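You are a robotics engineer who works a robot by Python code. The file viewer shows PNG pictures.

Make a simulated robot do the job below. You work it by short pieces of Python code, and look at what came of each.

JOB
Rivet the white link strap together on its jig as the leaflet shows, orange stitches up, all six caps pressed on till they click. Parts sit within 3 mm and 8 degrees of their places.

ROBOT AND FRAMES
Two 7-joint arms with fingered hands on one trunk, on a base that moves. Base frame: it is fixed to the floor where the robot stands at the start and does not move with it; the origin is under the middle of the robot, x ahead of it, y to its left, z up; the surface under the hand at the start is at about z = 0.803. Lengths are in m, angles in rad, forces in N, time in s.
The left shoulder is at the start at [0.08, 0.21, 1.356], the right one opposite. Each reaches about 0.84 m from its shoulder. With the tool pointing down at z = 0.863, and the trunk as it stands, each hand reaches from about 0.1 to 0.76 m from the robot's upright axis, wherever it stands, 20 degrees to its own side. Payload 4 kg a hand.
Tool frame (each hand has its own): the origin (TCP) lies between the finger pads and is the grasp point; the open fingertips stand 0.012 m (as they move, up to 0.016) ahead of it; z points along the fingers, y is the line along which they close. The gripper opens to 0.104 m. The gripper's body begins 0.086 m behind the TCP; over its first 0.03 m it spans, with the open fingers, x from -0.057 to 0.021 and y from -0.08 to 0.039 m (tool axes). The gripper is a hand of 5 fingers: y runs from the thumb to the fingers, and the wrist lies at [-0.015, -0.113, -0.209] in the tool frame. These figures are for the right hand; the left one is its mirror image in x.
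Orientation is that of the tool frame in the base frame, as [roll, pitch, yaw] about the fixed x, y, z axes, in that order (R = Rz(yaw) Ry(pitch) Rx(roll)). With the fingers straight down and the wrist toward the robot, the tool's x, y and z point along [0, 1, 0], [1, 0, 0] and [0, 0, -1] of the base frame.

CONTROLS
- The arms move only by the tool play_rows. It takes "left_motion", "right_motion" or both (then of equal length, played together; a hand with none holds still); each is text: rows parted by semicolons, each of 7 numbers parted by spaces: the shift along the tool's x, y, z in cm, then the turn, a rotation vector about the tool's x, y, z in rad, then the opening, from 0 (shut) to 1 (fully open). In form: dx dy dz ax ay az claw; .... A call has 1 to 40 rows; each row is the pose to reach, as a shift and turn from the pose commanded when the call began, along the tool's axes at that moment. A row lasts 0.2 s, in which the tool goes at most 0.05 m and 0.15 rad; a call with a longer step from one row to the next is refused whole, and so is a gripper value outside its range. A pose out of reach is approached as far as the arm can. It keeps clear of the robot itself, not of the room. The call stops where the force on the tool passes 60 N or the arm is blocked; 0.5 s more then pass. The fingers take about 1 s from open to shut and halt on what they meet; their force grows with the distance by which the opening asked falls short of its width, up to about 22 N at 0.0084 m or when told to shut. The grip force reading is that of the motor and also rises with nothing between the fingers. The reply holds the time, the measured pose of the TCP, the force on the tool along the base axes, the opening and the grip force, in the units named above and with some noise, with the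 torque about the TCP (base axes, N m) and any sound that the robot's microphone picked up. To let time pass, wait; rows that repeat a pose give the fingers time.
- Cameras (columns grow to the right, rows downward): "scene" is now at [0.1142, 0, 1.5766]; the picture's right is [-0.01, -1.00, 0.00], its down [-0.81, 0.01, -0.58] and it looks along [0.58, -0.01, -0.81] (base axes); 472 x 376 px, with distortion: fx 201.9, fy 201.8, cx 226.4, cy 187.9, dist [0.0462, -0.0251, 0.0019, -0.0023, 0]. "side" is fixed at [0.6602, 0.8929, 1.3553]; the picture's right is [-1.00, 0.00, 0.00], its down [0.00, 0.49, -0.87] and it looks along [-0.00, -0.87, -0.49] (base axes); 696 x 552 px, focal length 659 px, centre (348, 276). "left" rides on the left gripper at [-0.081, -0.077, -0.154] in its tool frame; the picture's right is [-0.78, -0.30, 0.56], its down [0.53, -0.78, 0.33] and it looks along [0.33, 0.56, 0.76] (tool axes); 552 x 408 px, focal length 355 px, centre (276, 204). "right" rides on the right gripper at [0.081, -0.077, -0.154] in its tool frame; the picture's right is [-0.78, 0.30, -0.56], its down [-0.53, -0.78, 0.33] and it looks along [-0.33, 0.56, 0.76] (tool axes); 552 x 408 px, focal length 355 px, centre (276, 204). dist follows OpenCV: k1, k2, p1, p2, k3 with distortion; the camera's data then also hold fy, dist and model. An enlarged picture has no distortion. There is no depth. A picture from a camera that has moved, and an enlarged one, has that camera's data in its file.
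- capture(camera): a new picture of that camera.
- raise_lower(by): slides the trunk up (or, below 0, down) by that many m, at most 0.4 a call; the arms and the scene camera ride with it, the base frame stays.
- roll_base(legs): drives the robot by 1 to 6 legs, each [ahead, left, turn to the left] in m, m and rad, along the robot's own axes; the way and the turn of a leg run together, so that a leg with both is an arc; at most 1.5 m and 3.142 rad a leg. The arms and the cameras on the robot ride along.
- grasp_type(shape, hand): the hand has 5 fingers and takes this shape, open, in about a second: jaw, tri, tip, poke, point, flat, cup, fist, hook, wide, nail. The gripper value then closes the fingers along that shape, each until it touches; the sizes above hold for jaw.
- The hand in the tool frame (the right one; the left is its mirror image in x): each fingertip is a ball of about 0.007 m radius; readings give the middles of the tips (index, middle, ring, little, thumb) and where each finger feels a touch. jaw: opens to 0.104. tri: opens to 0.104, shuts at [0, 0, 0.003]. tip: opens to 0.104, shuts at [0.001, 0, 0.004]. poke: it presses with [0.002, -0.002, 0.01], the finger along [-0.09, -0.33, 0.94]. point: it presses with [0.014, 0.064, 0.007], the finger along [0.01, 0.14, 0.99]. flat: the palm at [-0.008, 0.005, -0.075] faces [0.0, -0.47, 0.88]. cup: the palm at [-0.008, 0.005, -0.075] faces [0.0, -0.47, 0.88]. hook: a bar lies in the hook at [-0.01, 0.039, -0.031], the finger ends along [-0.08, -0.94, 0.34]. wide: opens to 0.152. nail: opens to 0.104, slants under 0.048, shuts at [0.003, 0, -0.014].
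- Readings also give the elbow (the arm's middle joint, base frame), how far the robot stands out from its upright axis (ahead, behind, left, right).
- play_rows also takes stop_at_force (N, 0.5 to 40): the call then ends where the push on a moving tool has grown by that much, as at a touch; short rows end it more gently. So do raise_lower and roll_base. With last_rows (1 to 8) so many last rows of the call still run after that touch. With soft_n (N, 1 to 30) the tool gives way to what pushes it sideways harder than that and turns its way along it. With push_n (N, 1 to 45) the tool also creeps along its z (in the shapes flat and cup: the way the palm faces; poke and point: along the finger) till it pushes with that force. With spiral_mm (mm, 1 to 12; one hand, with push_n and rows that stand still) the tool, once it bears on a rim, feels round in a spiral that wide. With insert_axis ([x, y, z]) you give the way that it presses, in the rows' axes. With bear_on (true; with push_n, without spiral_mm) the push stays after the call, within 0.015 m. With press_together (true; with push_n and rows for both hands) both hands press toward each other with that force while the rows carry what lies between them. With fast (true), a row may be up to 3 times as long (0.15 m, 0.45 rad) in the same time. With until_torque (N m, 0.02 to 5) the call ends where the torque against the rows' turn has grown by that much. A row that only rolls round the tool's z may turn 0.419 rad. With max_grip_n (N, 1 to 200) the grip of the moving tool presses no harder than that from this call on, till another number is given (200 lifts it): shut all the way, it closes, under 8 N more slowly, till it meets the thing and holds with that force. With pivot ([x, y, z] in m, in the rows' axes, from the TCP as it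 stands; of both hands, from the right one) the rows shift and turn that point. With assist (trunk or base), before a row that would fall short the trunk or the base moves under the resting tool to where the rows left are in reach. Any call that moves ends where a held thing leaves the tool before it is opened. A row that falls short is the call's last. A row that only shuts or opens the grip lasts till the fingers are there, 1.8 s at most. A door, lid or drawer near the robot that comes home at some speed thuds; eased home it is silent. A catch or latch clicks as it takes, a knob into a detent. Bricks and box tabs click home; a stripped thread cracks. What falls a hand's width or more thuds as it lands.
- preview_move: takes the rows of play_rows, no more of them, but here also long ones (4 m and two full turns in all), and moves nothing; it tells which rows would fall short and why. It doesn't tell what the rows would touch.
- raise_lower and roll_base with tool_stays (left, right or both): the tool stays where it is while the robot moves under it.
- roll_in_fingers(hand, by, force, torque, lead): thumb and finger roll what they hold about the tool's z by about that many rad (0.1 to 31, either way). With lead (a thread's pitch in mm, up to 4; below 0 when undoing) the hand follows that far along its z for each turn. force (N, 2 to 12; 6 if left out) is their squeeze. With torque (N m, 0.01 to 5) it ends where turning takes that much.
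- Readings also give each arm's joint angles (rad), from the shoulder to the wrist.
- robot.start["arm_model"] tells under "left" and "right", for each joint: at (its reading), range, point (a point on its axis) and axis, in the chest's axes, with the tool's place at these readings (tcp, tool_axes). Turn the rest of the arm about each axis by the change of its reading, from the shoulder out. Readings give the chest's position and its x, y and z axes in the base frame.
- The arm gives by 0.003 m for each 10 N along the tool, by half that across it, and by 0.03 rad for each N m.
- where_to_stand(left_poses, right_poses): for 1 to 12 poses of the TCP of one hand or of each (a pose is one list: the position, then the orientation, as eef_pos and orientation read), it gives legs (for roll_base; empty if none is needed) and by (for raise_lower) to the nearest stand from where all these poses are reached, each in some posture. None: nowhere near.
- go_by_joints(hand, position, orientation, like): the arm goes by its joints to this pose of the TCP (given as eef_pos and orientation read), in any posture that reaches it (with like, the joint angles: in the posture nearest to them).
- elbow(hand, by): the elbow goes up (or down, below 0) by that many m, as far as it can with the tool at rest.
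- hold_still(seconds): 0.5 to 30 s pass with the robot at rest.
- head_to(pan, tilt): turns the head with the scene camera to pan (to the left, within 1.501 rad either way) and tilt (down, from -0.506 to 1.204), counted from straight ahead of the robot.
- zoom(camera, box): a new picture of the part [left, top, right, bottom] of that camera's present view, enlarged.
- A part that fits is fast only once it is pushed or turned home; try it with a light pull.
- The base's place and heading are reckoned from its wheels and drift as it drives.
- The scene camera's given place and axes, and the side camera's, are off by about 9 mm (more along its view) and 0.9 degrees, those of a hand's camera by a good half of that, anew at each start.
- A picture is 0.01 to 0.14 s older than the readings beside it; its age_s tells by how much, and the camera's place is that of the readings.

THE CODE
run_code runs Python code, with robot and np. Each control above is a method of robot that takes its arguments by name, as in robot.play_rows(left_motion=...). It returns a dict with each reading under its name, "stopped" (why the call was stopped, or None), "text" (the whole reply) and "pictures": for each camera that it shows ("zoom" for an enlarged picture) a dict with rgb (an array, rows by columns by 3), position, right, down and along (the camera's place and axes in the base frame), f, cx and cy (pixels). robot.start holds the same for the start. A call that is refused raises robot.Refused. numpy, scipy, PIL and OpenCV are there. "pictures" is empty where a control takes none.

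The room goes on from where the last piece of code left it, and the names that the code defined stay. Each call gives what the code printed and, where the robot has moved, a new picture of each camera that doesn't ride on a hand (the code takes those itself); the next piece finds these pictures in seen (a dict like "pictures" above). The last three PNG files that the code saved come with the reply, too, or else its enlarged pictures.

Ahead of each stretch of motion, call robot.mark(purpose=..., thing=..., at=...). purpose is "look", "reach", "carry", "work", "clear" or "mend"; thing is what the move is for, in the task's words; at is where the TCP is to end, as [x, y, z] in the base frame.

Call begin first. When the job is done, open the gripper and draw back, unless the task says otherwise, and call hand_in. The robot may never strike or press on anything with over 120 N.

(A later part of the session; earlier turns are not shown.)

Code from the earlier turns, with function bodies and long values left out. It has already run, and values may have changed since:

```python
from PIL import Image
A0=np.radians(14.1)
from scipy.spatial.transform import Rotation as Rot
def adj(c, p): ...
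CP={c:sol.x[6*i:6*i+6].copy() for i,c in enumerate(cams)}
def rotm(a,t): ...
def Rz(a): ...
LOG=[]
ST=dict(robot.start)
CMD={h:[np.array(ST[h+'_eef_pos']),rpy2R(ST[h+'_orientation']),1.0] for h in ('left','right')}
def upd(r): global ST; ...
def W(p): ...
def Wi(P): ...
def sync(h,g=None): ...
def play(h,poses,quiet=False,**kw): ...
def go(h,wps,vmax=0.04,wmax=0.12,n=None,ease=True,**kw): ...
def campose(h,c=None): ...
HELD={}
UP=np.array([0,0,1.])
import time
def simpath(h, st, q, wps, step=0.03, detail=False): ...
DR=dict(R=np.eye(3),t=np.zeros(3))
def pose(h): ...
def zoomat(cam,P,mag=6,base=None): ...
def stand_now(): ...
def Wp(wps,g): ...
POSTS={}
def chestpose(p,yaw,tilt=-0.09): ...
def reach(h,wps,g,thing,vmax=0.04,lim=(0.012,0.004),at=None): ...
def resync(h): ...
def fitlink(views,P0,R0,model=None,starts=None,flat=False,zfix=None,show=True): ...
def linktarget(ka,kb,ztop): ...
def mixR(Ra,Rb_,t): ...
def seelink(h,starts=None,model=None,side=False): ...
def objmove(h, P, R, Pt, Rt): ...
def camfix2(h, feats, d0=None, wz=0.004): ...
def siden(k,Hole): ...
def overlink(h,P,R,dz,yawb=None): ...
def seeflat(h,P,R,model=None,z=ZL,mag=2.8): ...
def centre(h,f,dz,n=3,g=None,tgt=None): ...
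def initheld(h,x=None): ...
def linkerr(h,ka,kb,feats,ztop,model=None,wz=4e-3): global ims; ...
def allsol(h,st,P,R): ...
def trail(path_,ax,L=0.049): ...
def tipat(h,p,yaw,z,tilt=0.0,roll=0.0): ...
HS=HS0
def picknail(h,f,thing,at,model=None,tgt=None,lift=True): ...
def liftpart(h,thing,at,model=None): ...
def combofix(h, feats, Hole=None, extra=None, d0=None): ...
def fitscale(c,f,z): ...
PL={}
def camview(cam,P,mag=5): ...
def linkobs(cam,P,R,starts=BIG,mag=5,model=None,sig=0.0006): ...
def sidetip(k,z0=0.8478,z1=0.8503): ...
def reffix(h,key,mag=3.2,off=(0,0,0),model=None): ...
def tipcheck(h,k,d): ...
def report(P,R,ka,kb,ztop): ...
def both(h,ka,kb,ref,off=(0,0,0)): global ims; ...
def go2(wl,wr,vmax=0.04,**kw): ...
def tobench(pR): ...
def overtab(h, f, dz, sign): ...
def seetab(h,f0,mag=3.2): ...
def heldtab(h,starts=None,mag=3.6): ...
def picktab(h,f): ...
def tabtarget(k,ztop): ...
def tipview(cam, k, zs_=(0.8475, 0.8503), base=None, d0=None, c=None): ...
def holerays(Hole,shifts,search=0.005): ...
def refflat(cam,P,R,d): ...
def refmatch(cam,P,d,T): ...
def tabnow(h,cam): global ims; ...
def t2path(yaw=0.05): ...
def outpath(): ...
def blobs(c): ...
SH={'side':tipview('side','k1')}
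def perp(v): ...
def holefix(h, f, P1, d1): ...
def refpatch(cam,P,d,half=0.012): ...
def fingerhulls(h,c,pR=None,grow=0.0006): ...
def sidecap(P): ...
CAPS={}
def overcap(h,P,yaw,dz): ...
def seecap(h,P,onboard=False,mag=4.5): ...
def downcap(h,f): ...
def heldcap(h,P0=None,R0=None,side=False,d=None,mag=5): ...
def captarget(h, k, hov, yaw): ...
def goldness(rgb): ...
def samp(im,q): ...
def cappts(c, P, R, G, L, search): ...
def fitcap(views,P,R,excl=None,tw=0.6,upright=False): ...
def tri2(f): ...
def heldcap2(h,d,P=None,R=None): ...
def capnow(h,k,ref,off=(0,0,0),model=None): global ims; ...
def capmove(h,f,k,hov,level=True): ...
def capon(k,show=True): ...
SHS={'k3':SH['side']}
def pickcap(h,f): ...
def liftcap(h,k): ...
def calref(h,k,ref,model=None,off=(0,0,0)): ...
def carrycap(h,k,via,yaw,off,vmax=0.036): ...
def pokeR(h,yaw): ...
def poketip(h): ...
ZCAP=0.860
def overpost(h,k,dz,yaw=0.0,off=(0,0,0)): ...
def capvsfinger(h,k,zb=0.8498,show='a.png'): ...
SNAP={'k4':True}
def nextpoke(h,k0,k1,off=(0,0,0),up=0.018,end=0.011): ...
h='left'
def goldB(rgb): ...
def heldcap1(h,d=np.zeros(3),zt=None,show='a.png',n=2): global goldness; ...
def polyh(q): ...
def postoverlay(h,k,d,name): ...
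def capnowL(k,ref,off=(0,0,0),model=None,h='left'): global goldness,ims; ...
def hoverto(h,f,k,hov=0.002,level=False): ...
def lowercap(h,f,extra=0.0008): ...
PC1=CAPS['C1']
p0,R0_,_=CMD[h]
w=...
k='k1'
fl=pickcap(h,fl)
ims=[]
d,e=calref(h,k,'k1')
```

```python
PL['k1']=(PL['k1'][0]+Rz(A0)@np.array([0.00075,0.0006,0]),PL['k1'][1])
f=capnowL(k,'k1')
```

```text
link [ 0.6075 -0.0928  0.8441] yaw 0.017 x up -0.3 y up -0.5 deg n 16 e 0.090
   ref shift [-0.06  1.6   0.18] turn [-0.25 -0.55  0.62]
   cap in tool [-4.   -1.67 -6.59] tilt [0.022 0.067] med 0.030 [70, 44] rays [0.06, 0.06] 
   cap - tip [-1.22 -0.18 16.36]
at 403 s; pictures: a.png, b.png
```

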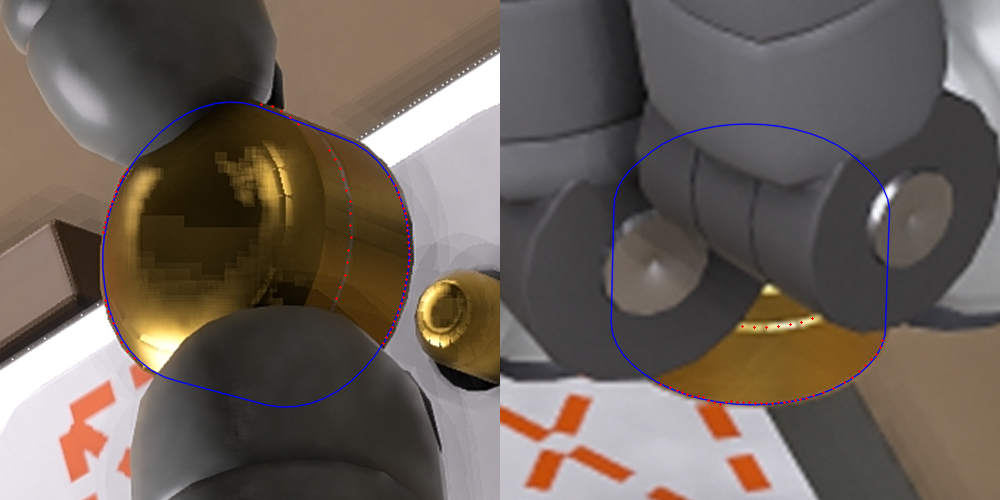

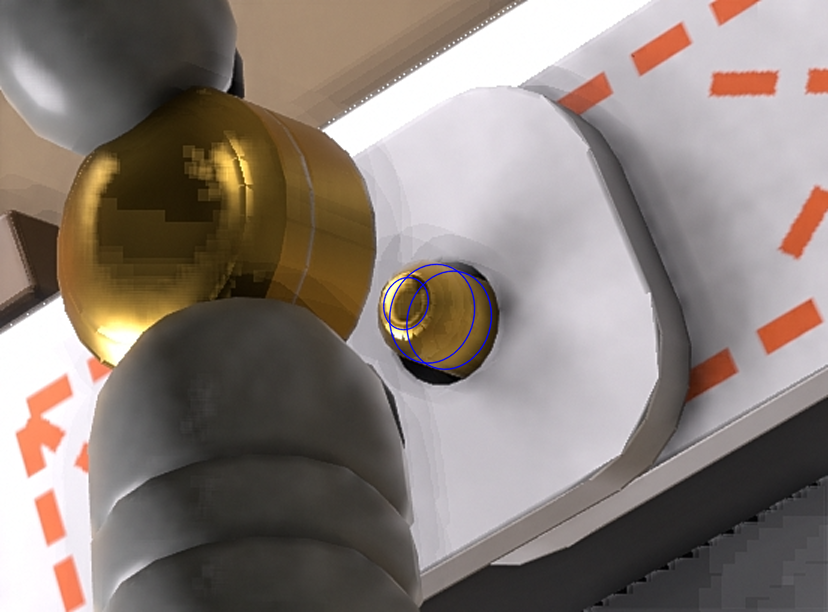

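```python
p1,R1=capmove(h,f,k,0.003,level=True); R1=mixR(CMD[h][1],R1,0.8); robot.mark(purpose='carry',thing='cap',at=list(p1-0.007*UP)); p0,R0_,_=CMD[h]
play(h,[(p0+(p1-p0)*np.array([t1,t1,t2]),mixR(R0_,R1,t1),0) for t1,t2 in ((0.4,0.2),(0.85,0.55),(1,0.85),(1,1))]); time.sleep(0.35)
f=capnowL(k,'k1')
```

```text
left t 404.4 bench [ 0.611  -0.0556  0.8501] rot [ 0.053 -0.036 -0.001] err [0.8 1.4 0.6] gap 0.0103 gf 5.0 F [-0.4, -0.1, -0.4] stop None
   q [-0.061, 0.079, -0.356, 1.848, -0.248, -1.292, 0.333] tips [-0.0033, 0.0118, -0.0141] [-0.0025, -0.0143, -0.0149] chest z 1.2345
    ['left_touch: [[-0.0032, 0.0074, -0.0111], -, -, -, [-0.0032, -0.0087, -0.0123]]', "left joints allow a turn about the tool's z of: [3.84, -3.142]"]
   link [ 0.6088 -0.0918  0.8435] yaw 0.016 x up -0.2 y up -0.6 deg n 16 e 0.083
   ref shift [-1.37  0.58  0.81] turn [-0.23 -0.6   0.56]
   cap in tool [-4.02 -1.61 -6.7 ] tilt [0.019 0.002] med 0.023 [82, 29] rays [0.04, 0.04] 
   cap - tip [0.95 1.3  2.76]
at 404 s; pictures: scene, side, a.png, b.png
```

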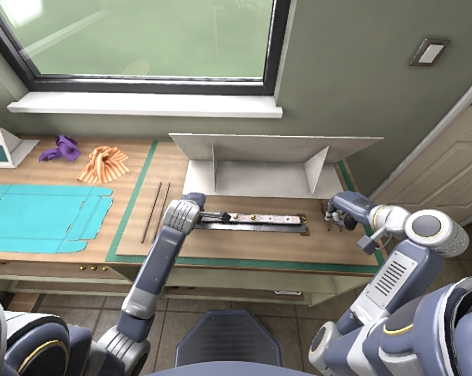

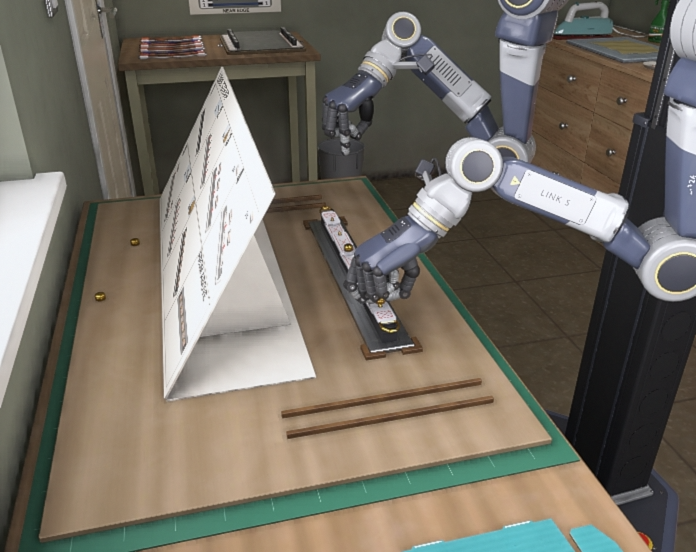

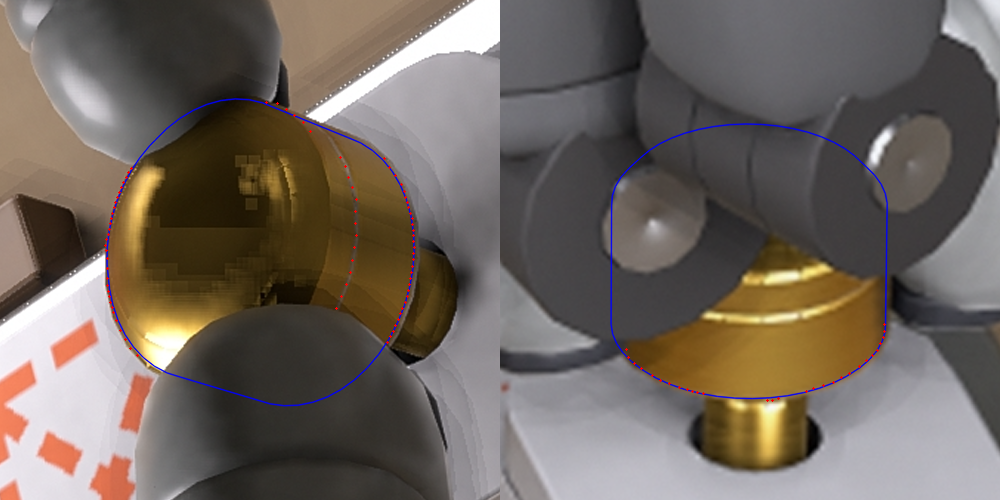

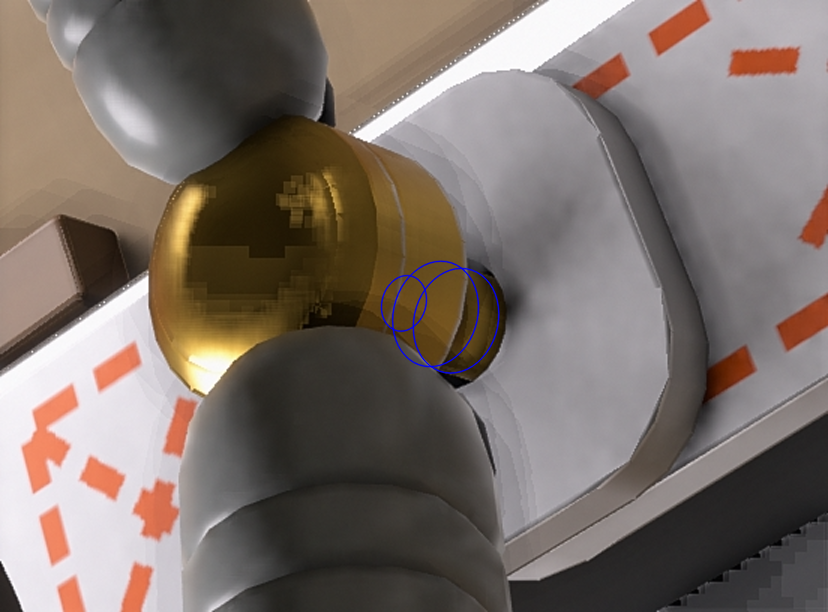

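```python
f['e'][:2]*=1.35
lowercap(h,f,extra=0.0003); f=capnowL(k,'k1')
```

```text
left t 405.4 bench [ 0.6098 -0.0566  0.8437] rot [ 0.052 -0.038 -0.002] err [0.3 1.4 0.6] gap 0.0103 gf 5.3 F [0.0, -0.3, -0.2] stop None
   q [-0.061, 0.065, -0.356, 1.836, -0.251, -1.267, 0.337] tips [-0.0033, 0.0118, -0.0141] [-0.0025, -0.0143, -0.0149] chest z 1.2345
    ['left_touch: [[-0.0031, 0.0071, -0.0097], -, -, -, [-0.0029, -0.0089, -0.0124]]', "left joints allow a turn about the tool's z of: [3.84, -3.142]"]
   link [ 0.6082 -0.0923  0.8433] yaw 0.016 x up -0.3 y up -0.6 deg n 16 e 0.084
   ref shift [-0.73  1.07  0.99] turn [-0.26 -0.56  0.56]
   cap in tool [-4.16 -1.77 -6.75] tilt [0.013 0.016] med 0.027 [82, 43] rays [0.02, 0.02] 
   cap - tip [-0.27  0.88 -3.92]
at 405 s; pictures: scene, side, a.png, b.png
```

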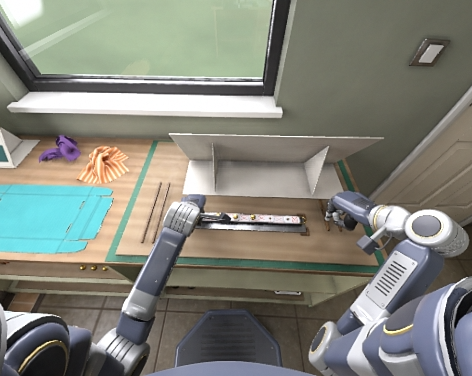

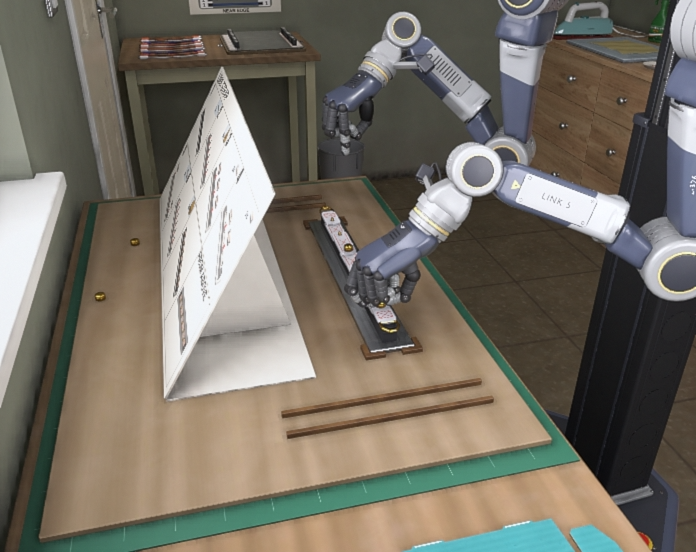

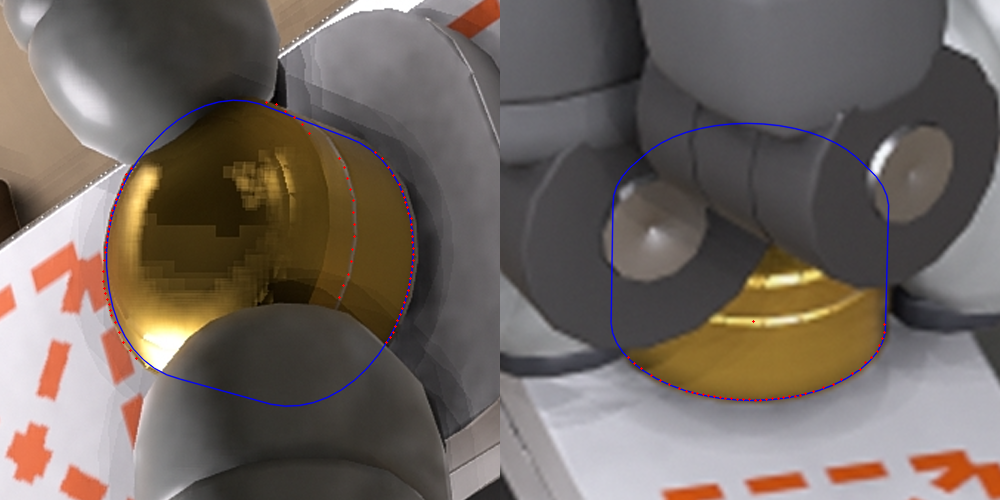

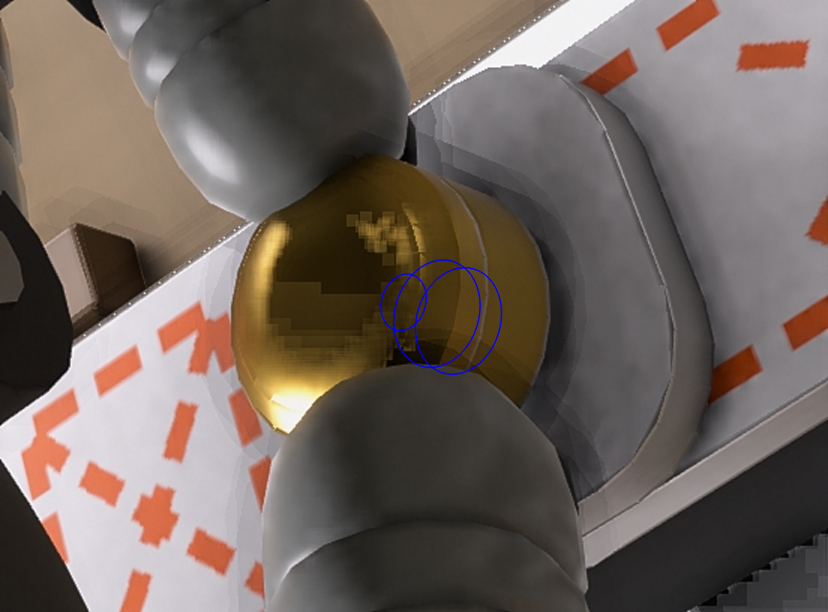

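```python
def poketip(h): return np.array([0.0021 if h=='right' else -0.0021,0.0013,0.0034])+0.007*np.array([-0.09 if h=='right' else 0.09,-0.33,0.94])
def topoke(h,k,yaw=0.0,off=(0,0,0)):
    pp,Rp=overpost(h,k,0.017,yaw=yaw,off=off); resync(h); p0,R0_,_=CMD[h]
    m=simpath(h,stand_now(),np.array(ST[h+'_joint angles']),[(pp,Rp),overpost(h,k,-0.003,yaw=yaw)])[0]; print(m); assert m['err']<0.002 and m['leaf']>0.01 and m['table']>0.005
    robot.mark(purpose='clear',thing='cap',at=list(W(pp)))
    play(h,[(p0,R0_,0.26)],quiet=True)
    go(h,[(p0+0.016*UP,R0_,0.26),(W(pp),Rz(A0)@Rp,0.26)],vmax=0.03)
    robot.mark(purpose='reach',thing='cap',at=list(W(overpost(h,k,0,yaw=yaw)[0])))
    upd(robot.grasp_type(shape='poke',hand=h)); CMD[h][2]=1.0; print(ST[h+'_fingertips'][0])
def capvsfinger(h,k,zb=0.8498,show='a.png'):
    p_,R_=campose(h); P=np.r_[POSTS[k][:2],zb]; a=adj(zoomat(h,P+0.005*UP,4.5),CP[h]); g=fitcap([a],P,np.eye(3),upright=True); g=fitcap([a],g['Ps'][0],np.eye(3),upright=True)
    v=g['Ps'][0]-a['position']; X=a['position']+v*(zb-a['position'][2])/v[2]; tip=p_+R_@poketip(h)
    e=X+0.0105*UP-tip; print('   cap top - fingertip',np.round(Rz(-A0)@e*1000,2),'med %.2f'%g['med'],g['n'],'cap-POST',np.round(Rz(-A0)@(X-P)*1000,1)); Image.fromarray(g['im']).save(show); return e
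topoke(h,k,off=(0.001,0,0))
ims=[]; capon('k1'); Image.fromarray(ims[0]).save('b.png'); e=capvsfinger(h,k)
```

```text
{'leaf': 0.162, 'sill': 0.391, 'wall': 0.428, 'guss': 0.096, 'jm': 0.552, 'err': 0.0, 'table': 0.138}
left t 408.3 bench [ 0.6062 -0.0599  0.8873] rot [-0.088 -0.328  0.002] err [ 0.9 -1.1  0.7] gap 0.0264 gf 0.2 F [-0.7, 0.4, 0.0] stop None
   q [-0.031, -0.173, -0.311, 2.021, -0.25, -0.894, 0.332] tips [-0.0024, 0.0212, -0.0132] [-0.002, -0.0201, -0.0156] chest z 1.2345
    ["left joints allow a turn about the tool's z of: [5.061, -1.571]"]
[-0.0016, 0.0026, 0.0033]
   k1 cap n -0.22, bottom over the link 0.36 mm tilt [-0.027 -0.017] med 0.06
   cap top - fingertip [ -0.66   0.64 -15.48] med 0.03 [97] cap-POST [-0.3 -1.   0. ]
at 410 s; pictures: scene, side, b.png, a.png
```

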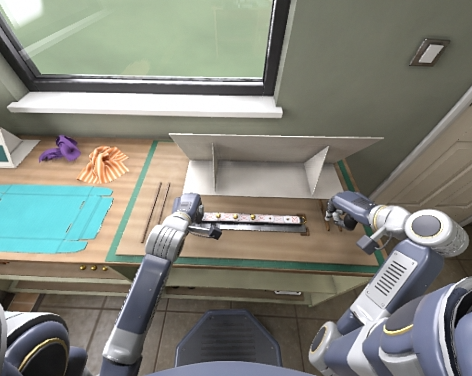

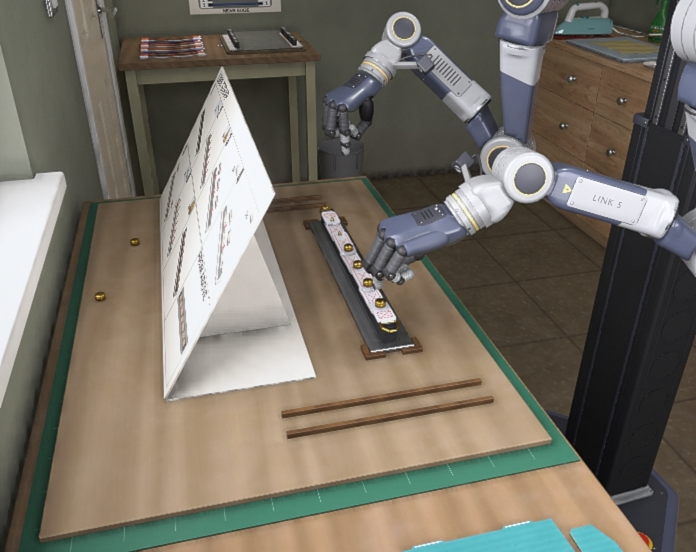

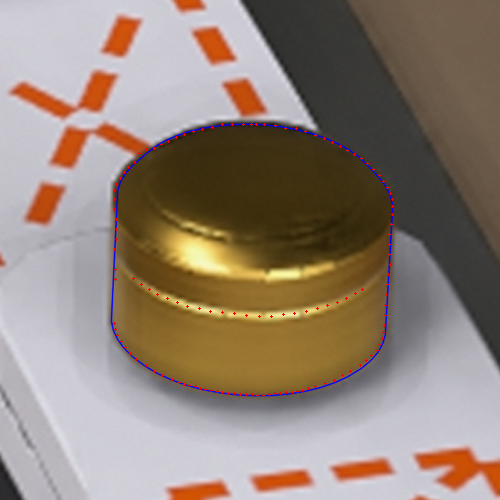

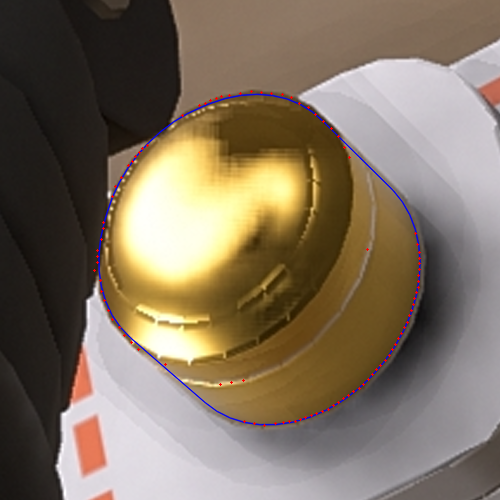

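```python
def pokedown(h,e,gap=0.002):
    p0,R0_,g=CMD[h]; d=e+gap*UP
    play(h,[(p0+d*np.array([t1,t1,t2]),R0_,1.0) for t1,t2 in ((0.5,0.25),(1,0.65),(1,0.92),(1,1))]); time.sleep(0.3)
pokedown(h,e); e=capvsfinger(h,k); P=np.r_[POSTS[k][:2],ZCAP+0.005]; Image.fromarray(zoomat('side',P,10)['rgb']).save('b.png')
```

```text
left t 411.0 bench [ 0.6058 -0.0593  0.875 ] rot [-0.088 -0.328  0.002] err [ 1.2 -1.1  1.9] gap 0.0 gf 0.1 F [-0.1, -0.3, 0.0] stop None
   q [-0.028, -0.19, -0.305, 1.988, -0.255, -0.845, 0.337] tips [-0.003, 0.0011, 0.0036] [-0.0062, -0.0035, -0.0408] chest z 1.2345
    ["left joints allow a turn about the tool's z of: [5.061, -1.571]"]
   cap top - fingertip [-0.57  0.11 -2.68] med 0.04 [82] cap-POST [-0.8 -0.4  0. ]
at 411 s; pictures: scene, side, a.png, b.png
```

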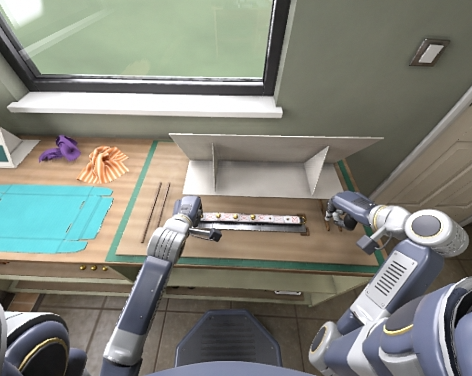

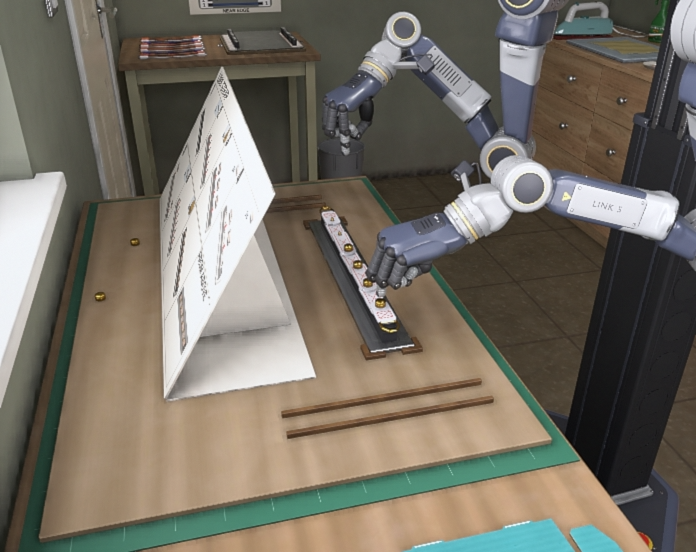

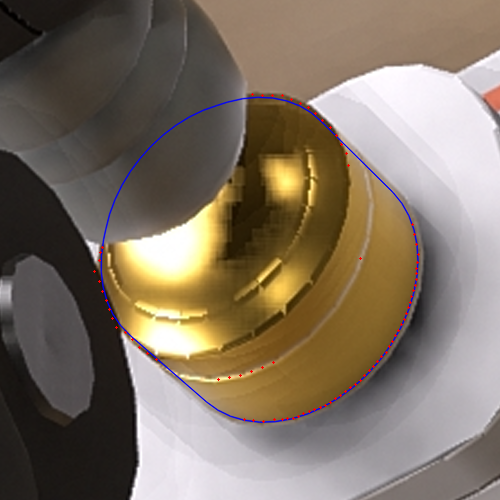

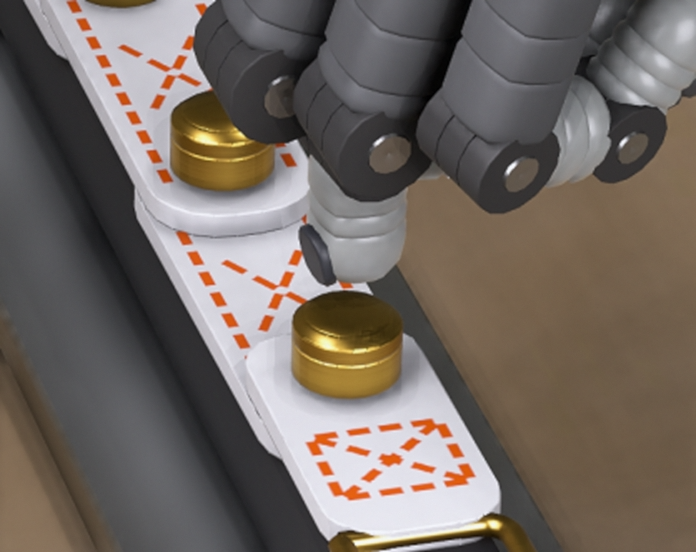

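```python
def presscap(h,k,e2=(0,0),n=8,F=15):
    robot.mark(purpose='work',thing='cap',at=list(pose(h)[0]-0.005*UP)); p0,R0_,g=CMD[h]
    r=play(h,[(p0+Rz(A0)@np.r_[e2,0],R0_,1.0)]*n,push_n=F); SNAP[k]='snap' in r['text']; print(SNAP)
    global ims; ims=[]; P=np.r_[POSTS[k][:2],ZCAP+0.005]; Image.fromarray(zoomat('side',P,10)['rgb']).save('b.png'); return r
r=presscap(h,k,(0.0008,0))
```

```text
left t 413.1 bench [ 0.6053 -0.0605  0.865 ] rot [-0.092 -0.345  0.   ] err [0. 0. 0.] gap 0.0 gf 0.0 F [-1.9, 0.4, 14.8] stop None
   q [-0.026, -0.204, -0.298, 1.96, -0.258, -0.784, 0.34] tips [-0.0027, 0.0019, 0.0032] [-0.0062, -0.0035, -0.0408] chest z 1.2351
    ['left_touch: [[0.0001, 0.0039, 0.0096], -, -, -, -]', "left joints allow a turn about the tool's z of: [5.061, -1.745]", 'heard: snap']
{'k4': True, 'k3': True, 'k1': True}
at 413 s; pictures: scene, side, b.png
```

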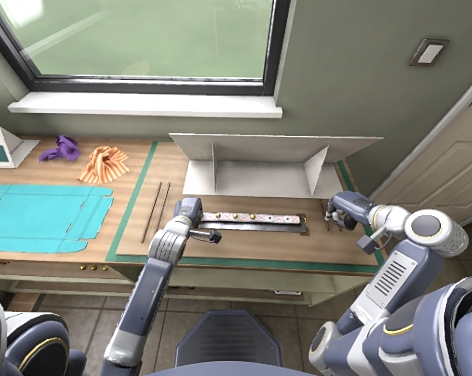

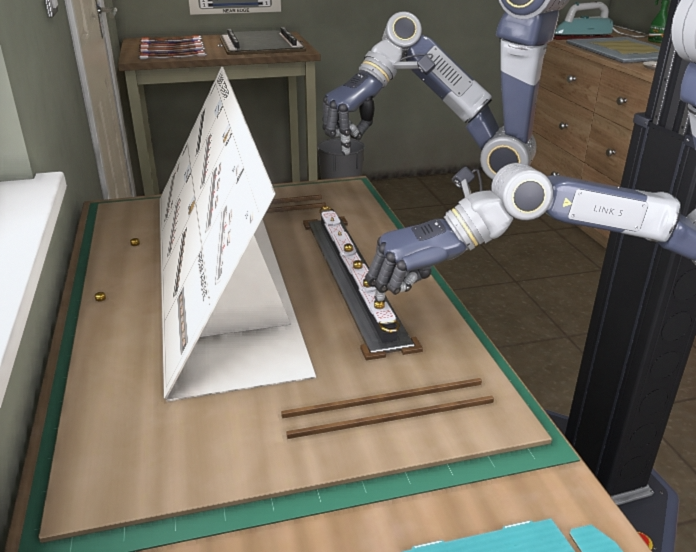

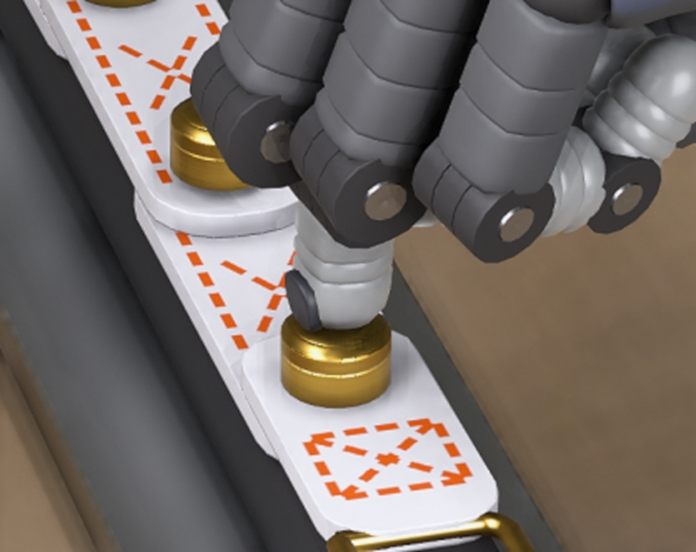

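```python
def nextpoke(h,k0,k1,off=(0,0,0),up=0.025,end=0.0175):
    p0,R0_,g=CMD[h]; d=np.r_[POSTS[k1][:2]-POSTS[k0][:2],0]+Rz(A0)@np.array(off)
    robot.mark(purpose='reach',thing='cap',at=list(p0+d+0.004*UP))
    go(h,[(p0+(up-0.006)*UP+d*0.03,R0_,1.0),(p0+up*UP+d*0.5,R0_,1.0),(p0+end*UP+d,R0_,1.0)],vmax=0.022); time.sleep(0.3)
k='k2'; nextpoke(h,'k1','k2',off=(-0.0005,0,0))
e=capvsfinger(h,k); P=np.r_[POSTS[k][:2],ZCAP+0.005]; Image.fromarray(zoomat('side',P,10)['rgb']).save('b.png'); ims=[]; capon('k1'); Image.fromarray(ims[0]).save('c.png')
```

```text
left t 414.5 bench [ 0.6046 -0.1207  0.8742] rot [-0.087 -0.329  0.001] err [-0.4 -0.1 -8.3] gap 0.0 gf 0.0 F [1.2, 0.5, 0.1] stop None
   q [-0.112, -0.098, -0.476, 1.915, -0.497, -0.946, 0.637] tips [-0.0026, 0.0001, 0.0033] [-0.0062, -0.0035, -0.0408] chest z 1.2359
    ["left joints allow a turn about the tool's z of: [4.887, -1.396]"]
   cap top - fingertip [ 1.44  0.33 -2.79] med 0.03 [78] cap-POST [1.7 0.9 0. ]
   k1 cap n 0.61, bottom over the link -0.84 mm tilt [ 0.007 -0.029] med 0.06
at 415 s; pictures: scene, side, a.png, b.png, c.png
```

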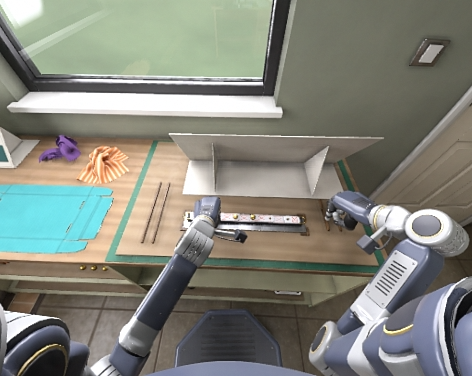

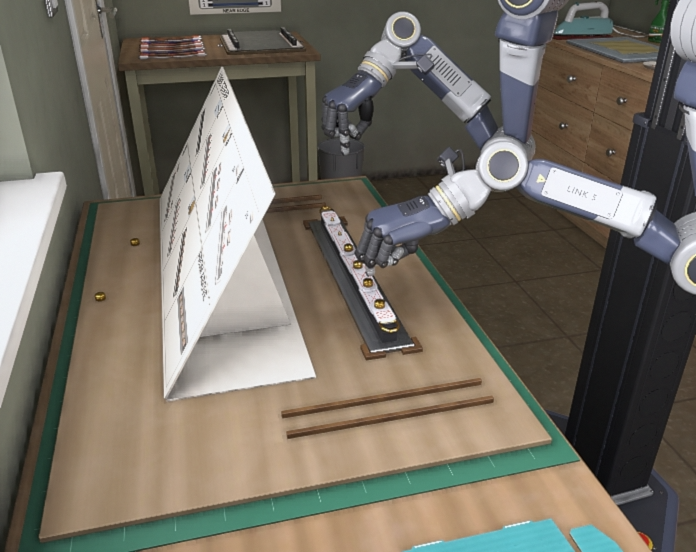

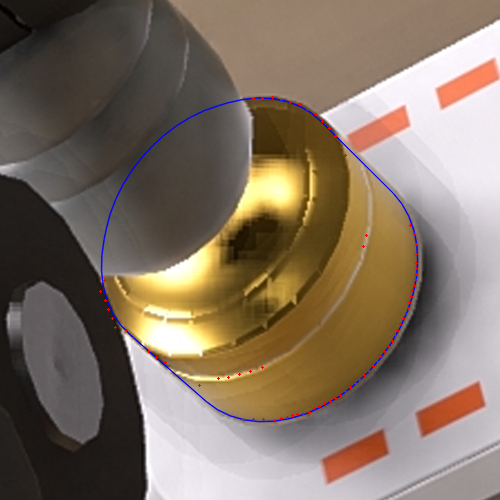

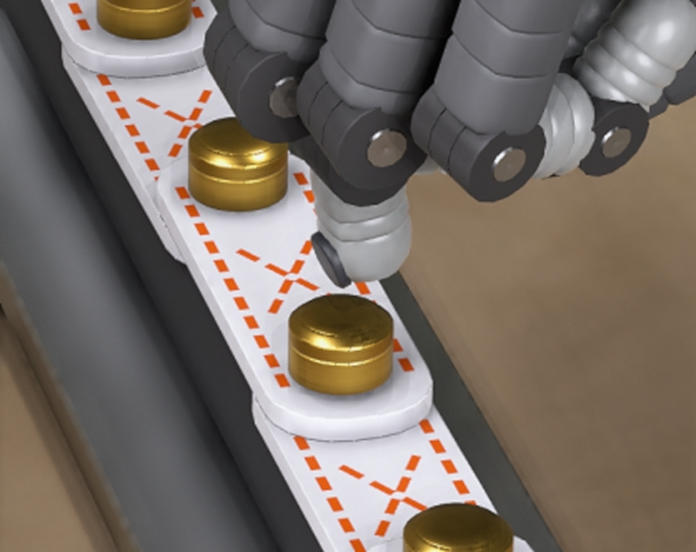

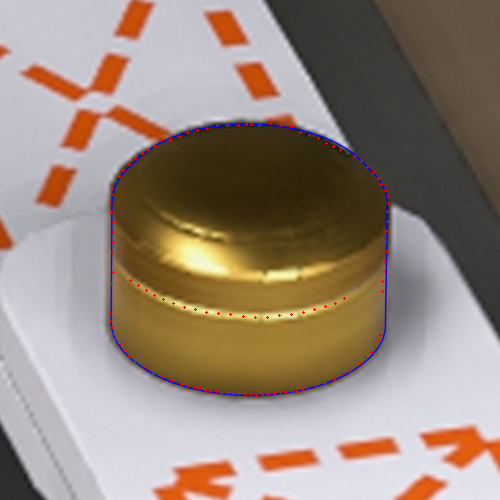

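```python
p0,R0_,g=CMD[h]; e2=Rz(A0)@np.array([0.0019,0.0002,-0.0012]); play(h,[(p0+e2,R0_,1.0)],quiet=True)
r=presscap(h,k,(0,0))
```

```text
left t 417.1 bench [ 0.6074 -0.1207  0.8658] rot [-0.091 -0.346 -0.002] err [0. 0. 0.] gap 0.0 gf 0.0 F [-1.3, -0.2, 13.4] stop None
   q [-0.108, -0.108, -0.469, 1.887, -0.508, -0.894, 0.649] tips [-0.0028, -0.0013, 0.0022] [-0.0062, -0.0035, -0.0408] chest z 1.2348
    ['left_touch: [[-0.0003, 0.0005, 0.0099], -, -, -, -]', "left joints allow a turn about the tool's z of: [4.887, -3.491]", 'heard: snap']
{'k4': True, 'k3': True, 'k1': True, 'k2': True}
at 417 s; pictures: scene, side, b.png
```

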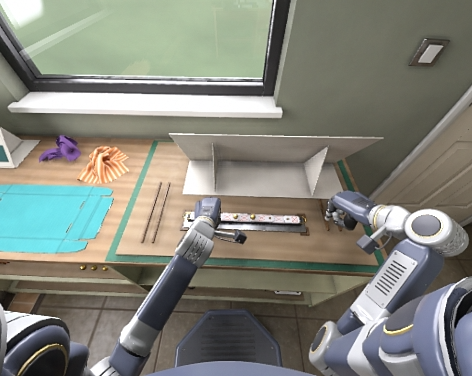

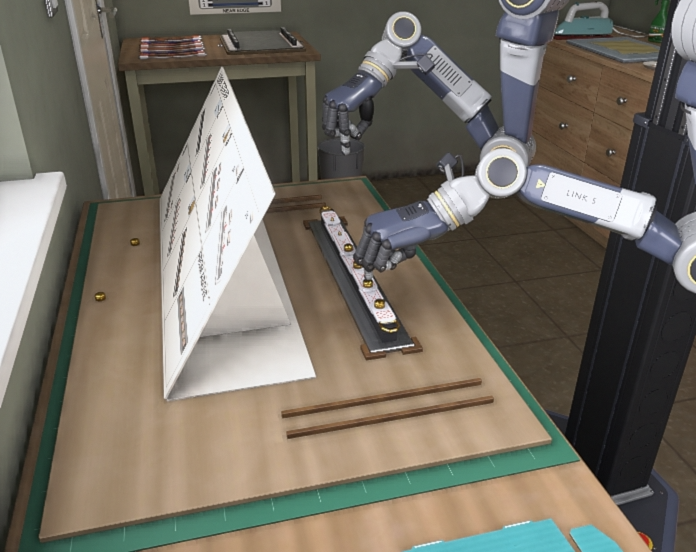

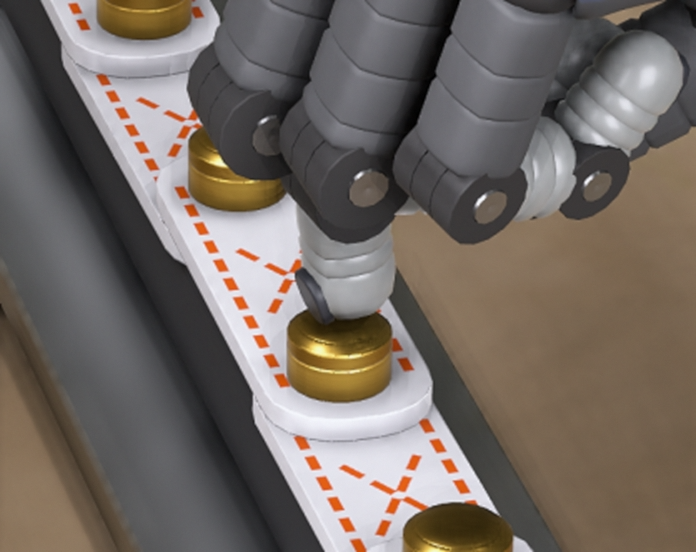

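```python
last=None
for L in LOG:
    if 'chest position' not in L or 'right_eef_pos' not in L: continue
    C=np.array(L['chest axes']).T; o=Wi(np.array(L['chest position'])); hd=np.arctan2(C[1,0],C[0,0])-A0
    if o[1]<-0.6:
        pr=Wi(np.array(L['right_eef_pos'])); pl=Wi(np.array(L['left_eef_pos'])); Rr=Rz(-A0)@Rot.from_euler('xyz',L['right_orientation']).as_matrix(); yaw=np.arctan2(Rr[1,1],Rr[0,1])
        cur=np.r_[o,hd,pr,pl]
        if last is None or np.abs(cur-last).max()>0.04:
            print(L['time_s'],'st',np.round([o[0],o[1],hd,o[2]-1.3563],2),'R',np.round(pr,2),'yaw %.2f'%yaw,'z',np.round(Rr[:,2],2),'gf',L['right_gripper_force'],np.round(L['right_joint angles'],1),'L',np.round(pl,2),L['left_gripper_force']); last=cur
print(DR)
```

```text
35.7 st [ 0.22 -0.91  0.79 -0.  ] R [ 0.73 -0.83  1.02] yaw 0.69 z [ 0.07  0.06 -1.  ] gf 0.0 [-0.4 -0.   0.8  2.1  0.2 -1.4 -0.3] L [ 0.31 -0.47  1.12] 0.0
39.7 st [ 0.24 -0.89  0.79 -0.16] R [ 0.75 -0.81  0.86] yaw 0.69 z [ 0.07  0.06 -1.  ] gf 0.0 [-0.3 -0.   0.8  2.1  0.2 -1.4 -0.3] L [ 0.33 -0.45  0.97] 0.1
42.9 st [ 0.24 -0.89  0.79 -0.16] R [ 1.01 -0.62  0.85] yaw 0.48 z [ 0.09  0.04 -1.  ] gf 0.1 [ 0.   1.   0.6  0.6 -0.5 -0.8 -0.1] L [ 0.33 -0.45  0.97] 0.1
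53.5 st [ 0.24 -0.89  0.79 -0.16] R [ 0.62 -0.38  0.86] yaw 0.23 z [ 0.09  0.02 -1.  ] gf 3.9 [-0.8  1.1  0.3  0.5 -1.  -1.3  1.3] L [ 0.33 -0.45  0.97] 0.0
62.3 st [ 0.24 -0.89  0.79 -0.16] R [ 0.69 -0.78  0.97] yaw 0.88 z [ 0.05  0.07 -1.  ] gf 0.2 [-0.4  0.4  0.8  2.3  0.1 -1.9 -0.5] L [ 0.33 -0.45  0.97] 0.1
63.4 st [ 0.24 -0.89  0.79 -0.12] R [ 0.69 -0.78  1.01] yaw 0.88 z [ 0.05  0.07 -1.  ] gf 0.1 [-0.5  0.4  0.8  2.3  0.1 -1.9 -0.5] L [ 0.33 -0.45  1.  ] 0.1
304.9 st [ 0.53 -1.04  1.14 -0.12] R [ 0.96 -0.81  0.96] yaw 1.54 z [ 0.01  0.2  -0.98] gf 0.1 [-0.2  0.2  1.   2.1  0.6 -1.9 -1. ] L [ 0.6  -0.64  0.96] 0.0
308.9 st [ 0.53 -1.04  1.14 -0.12] R [ 1.02 -0.7   0.87] yaw 0.26 z [-0. -0. -1.] gf 0.0 [ 0.6  0.4 -0.7  1.7 -0.3 -1.6  0.9] L [ 0.6  -0.64  0.96] 0.1
310.6 st [ 0.53 -1.04  1.14 -0.12] R [ 1.02 -0.58  0.83] yaw 0.01 z [-0.  0. -1.] gf 0.0 [ 0.2  0.8 -0.6  0.9 -0.2 -1.5  1.4] L [ 0.6  -0.64  0.96] 0.0
321.4 st [ 0.53 -1.04  1.14 -0.12] R [ 0.73 -0.65  0.89] yaw 1.24 z [ 0. -0. -1.] gf 4.7 [ 0.3  0.4 -1.   1.9 -0.1 -1.6  0.7] L [ 0.34 -0.58  0.95] 0.0
{'R': array([[ 0.99921975, -0.03949558,  0.        ],
       [ 0.03949558,  0.99921975,  0.        ],
       [ 0.        ,  0.        ,  1.        ]]), 't': array([-0.04020672, -0.02262408,  0.        ])}
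at 417 s; pictures: none, as the robot has not moved
```

```python
h='left'
pk,Rk=chestpose((0.40,0.10,0.96),-0.35,-0.15)
p0,R0_,_=CMD[h]
w=[(Wi(p0)+[-0.002,0.002,0.032],Rz(-A0)@R0_),tobench((pk+0.007*UP,Rk))]
print(w[-1][0],simpath(h,stand_now(),np.array(ST[h+'_joint angles']),w))
print(np.round(HS,3))
```

```text
[ 0.54796331 -0.05170017  0.967     ] ({'leaf': 0.151, 'sill': 0.402, 'wall': 0.444, 'guss': 0.111, 'jm': 0.268, 'err': 0.0, 'table': 0.141}, array([ 0.05603803,  0.03780234, -0.30063385,  2.29759835,  0.08389684,
       -1.54233069, -0.06758177]))
[[-0.015 -0.113 -0.209  0.043]
 [-0.015 -0.094 -0.185  0.043]
 [-0.015 -0.076 -0.161  0.043]
 [-0.015 -0.057 -0.138  0.043]
 [-0.015 -0.039 -0.114  0.043]
 [-0.015 -0.02  -0.09   0.043]
 [-0.015 -0.113 -0.209  0.052]
 [ 0.081 -0.077 -0.154  0.026]
 [ 0.    -0.043 -0.1    0.02 ]
 [ 0.    -0.041 -0.08   0.02 ]
 [ 0.    -0.04  -0.06   0.02 ]
 [ 0.    -0.035 -0.04   0.011]
 [ 0.    -0.028 -0.02   0.011]
 [ 0.    -0.022  0.     0.011]
 [ 0.005  0.025 -0.08   0.013]
 [ 0.005  0.03  -0.06   0.013]
 [ 0.005  0.035 -0.04   0.013]
 [-0.04   0.025 -0.08   0.015]
 [-0.04   0.03  -0.05   0.015]
 [ 0.     0.022  0.     0.009]]
at 417 s; pictures: none, as the robot has not moved
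```

```python
robot.mark(purpose='clear',thing='cap',at=list(pk))
go(h,Wp(w,1.0),vmax=0.04); sync(h)
ims=[]
for kk in ('k1','k2','k3','k4'): capon(kk)
Image.fromarray(np.vstack([np.hstack(ims[:2]),np.hstack(ims[2:])])).save('a.png')
ims=[]
for cc in ('C4','C5'): sidecap(CAPS[cc])
t0=time.time(); r_=allsol('right',(0.79,-0.965,2.36,0.0),*overcap('right',CAPS['C4'],1.0,0)); print(time.time()-t0,[(round(a,3),round(b,2),np.round(q,2)) for a,b,q,e_ in r_])
```

```text
left t 418.6 bench [ 0.5472 -0.0529  0.9583] rot [-0.023 -0.134 -0.285] err [-0.4 -1.3 -8.7] gap 0.0 gf 0.0 F [0.1, -0.5, -0.1] stop None
   q [0.044, 0.014, -0.297, 2.293, 0.075, -1.527, -0.068] tips [-0.0033, 0.0, 0.0035] [-0.0062, -0.0035, -0.0408] chest z 1.2349
    ["left joints allow a turn about the tool's z of: [4.189, -1.047]"]
   k1 cap n 0.67, bottom over the link -0.77 mm tilt [ 0.004 -0.028] med 0.06
   k2 cap n -0.52, bottom over the link -0.96 mm tilt [ 0.001 -0.025] med 0.07
   k3 cap n 0.96, bottom over the link -0.78 mm tilt [-0.003 -0.033] med 0.07
   k4 cap n 0.69, bottom over the link -0.23 mm tilt [-0.003 -0.033] med 0.05
   cap [ 1.0066 -0.2443  0.8116] med 0.07
   cap [ 0.9583 -0.4258  0.8116] med 0.08
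0.07992696762084961 [(0.007, np.float64(0.75), array([ 1.09,  0.5 , -0.21,  0.78, -0.29, -0.71,  0.65])), (0.007, np.float64(0.75), array([ 0.99,  0.49, -0.01,  0.78, -0.35, -0.69,  0.58])), (0.007, np.float64(0.75), array([ 0.89,  0.5 ,  0.2 ,  0.78, -0.41, -0.68,  0.51])), (0.007, np.float64(0.75), array([ 0.79,  0.51,  0.41,  0.78, -0.48, -0.66,  0.44])), (0.007, np.float64(0.75), array([ 0.7 ,  0.54,  0.61,  0.78, -0.54, -0.63,  0.36])), (0.007, np.float64(0.75), array([ 0.62,  0.57,  0.82,  0.78, -0.61, -0.6 ,  0.28])), (0.001, np.float64(0.75), array([ 0.55,  0.62,  1.02,  0.78, -0.69, -0.56,  0.19])), (-0.003, np.float64(0.75), array([ 0.5 ,  0.68,  1.22,  0.78, -0.77, -0.52,  0.1 ])), (0.001, np.float64(0.75), array([ 0.48,  0.75,  1.41,  0.78, -0.85, -0.47, -0.01])), (0.007, np.float64(0.75), array([ 0.47,  0.82,  1.59,  0.78, -0.93, -0.41, -0.12])), (0.007, np.float64(0.75), array([ 0.48,  0.9 ,  1.77,  0.78, -1.  , -0.35, -0.24])), (0.007, np.float64(0.62), array([ 0.51,  0.97,  1.95,  0.78, -1.07, -0.28, -0.37])), (0.007, np.float64(0.45), array([ 0.55,  1.04,  2.11,  0.78, -1.11, -0.21, -0.51])), (0.007, np.float64(0.31), array([ 0.59,  1.1 ,  2.26,  0.78, -1.11, -0.15, -0.68])), (0.007, np.float64(0.2), array([ 0.63,  1.14,  2.36,  0.78, -1.05, -0.1 , -0.87])), (0.007, np.float64(0.14), array([ 0.66,  1.16,  2.43,  0.78, -0.93, -0.08, -1.07])), (0.007, np.float64(0.09), array([ 0.67,  1.17,  2.47,  0.78, -0.78, -0.06, -1.26])), (0.007, np.float64(0.06), array([ 0.69,  1.18,  2.5 ,  0.78, -0.63, -0.05, -1.46])), (0.007, np.float64(0.68), array([ 1.19,  0.51, -0.42,  0.78, -0.22, -0.72,  0.73])), (0.007, np.float64(0.59), array([ 1.28,  0.54, -0.63,  0.78, -0.15, -0.73,  0.8 ])), (0.007, np.float64(0.51), array([ 1.36,  0.58, -0.83,  0.78, -0.08, -0.74,  0.89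])), (0.007, np.float64(0.44), array([ 1.42,  0.63, -1.03,  0.78,  0.  , -0.74,  0.98])), (0.003, np.float64(0.4), array([ 1.47,  0.69, -1.23,  0.78,  0.09, -0.74,  1.08])), (-0.013, np.float64(0.37), array([ 1.5 ,  0.75, -1.42,  0.78,  0.18, -0.73,  1.18])), (-0.026, np.float64(0.37), array([ 1.5 ,  0.83, -1.61,  0.78,  0.28, -0.71,  1.29])), (-0.035, np.float64(0.38), array([ 1.49,  0.91, -1.79,  0.78,  0.38, -0.69,  1.41])), (-0.038, np.float64(0.41), array([ 1.46,  0.98, -1.96,  0.78,  0.49, -0.65,  1.52])), (-0.036, np.float64(0.43), array([ 1.42,  1.05, -2.14,  0.78,  0.59, -0.61,  1.64])), (-0.028, np.float64(0.26), array([ 1.36,  1.12, -2.31,  0.78,  0.68, -0.56,  1.76])), (-0.014, np.float64(0.09), array([ 1.3 ,  1.17, -2.48,  0.78,  0.78, -0.51,  1.88]))]
at 419 s; pictures: scene, side, a.png
```

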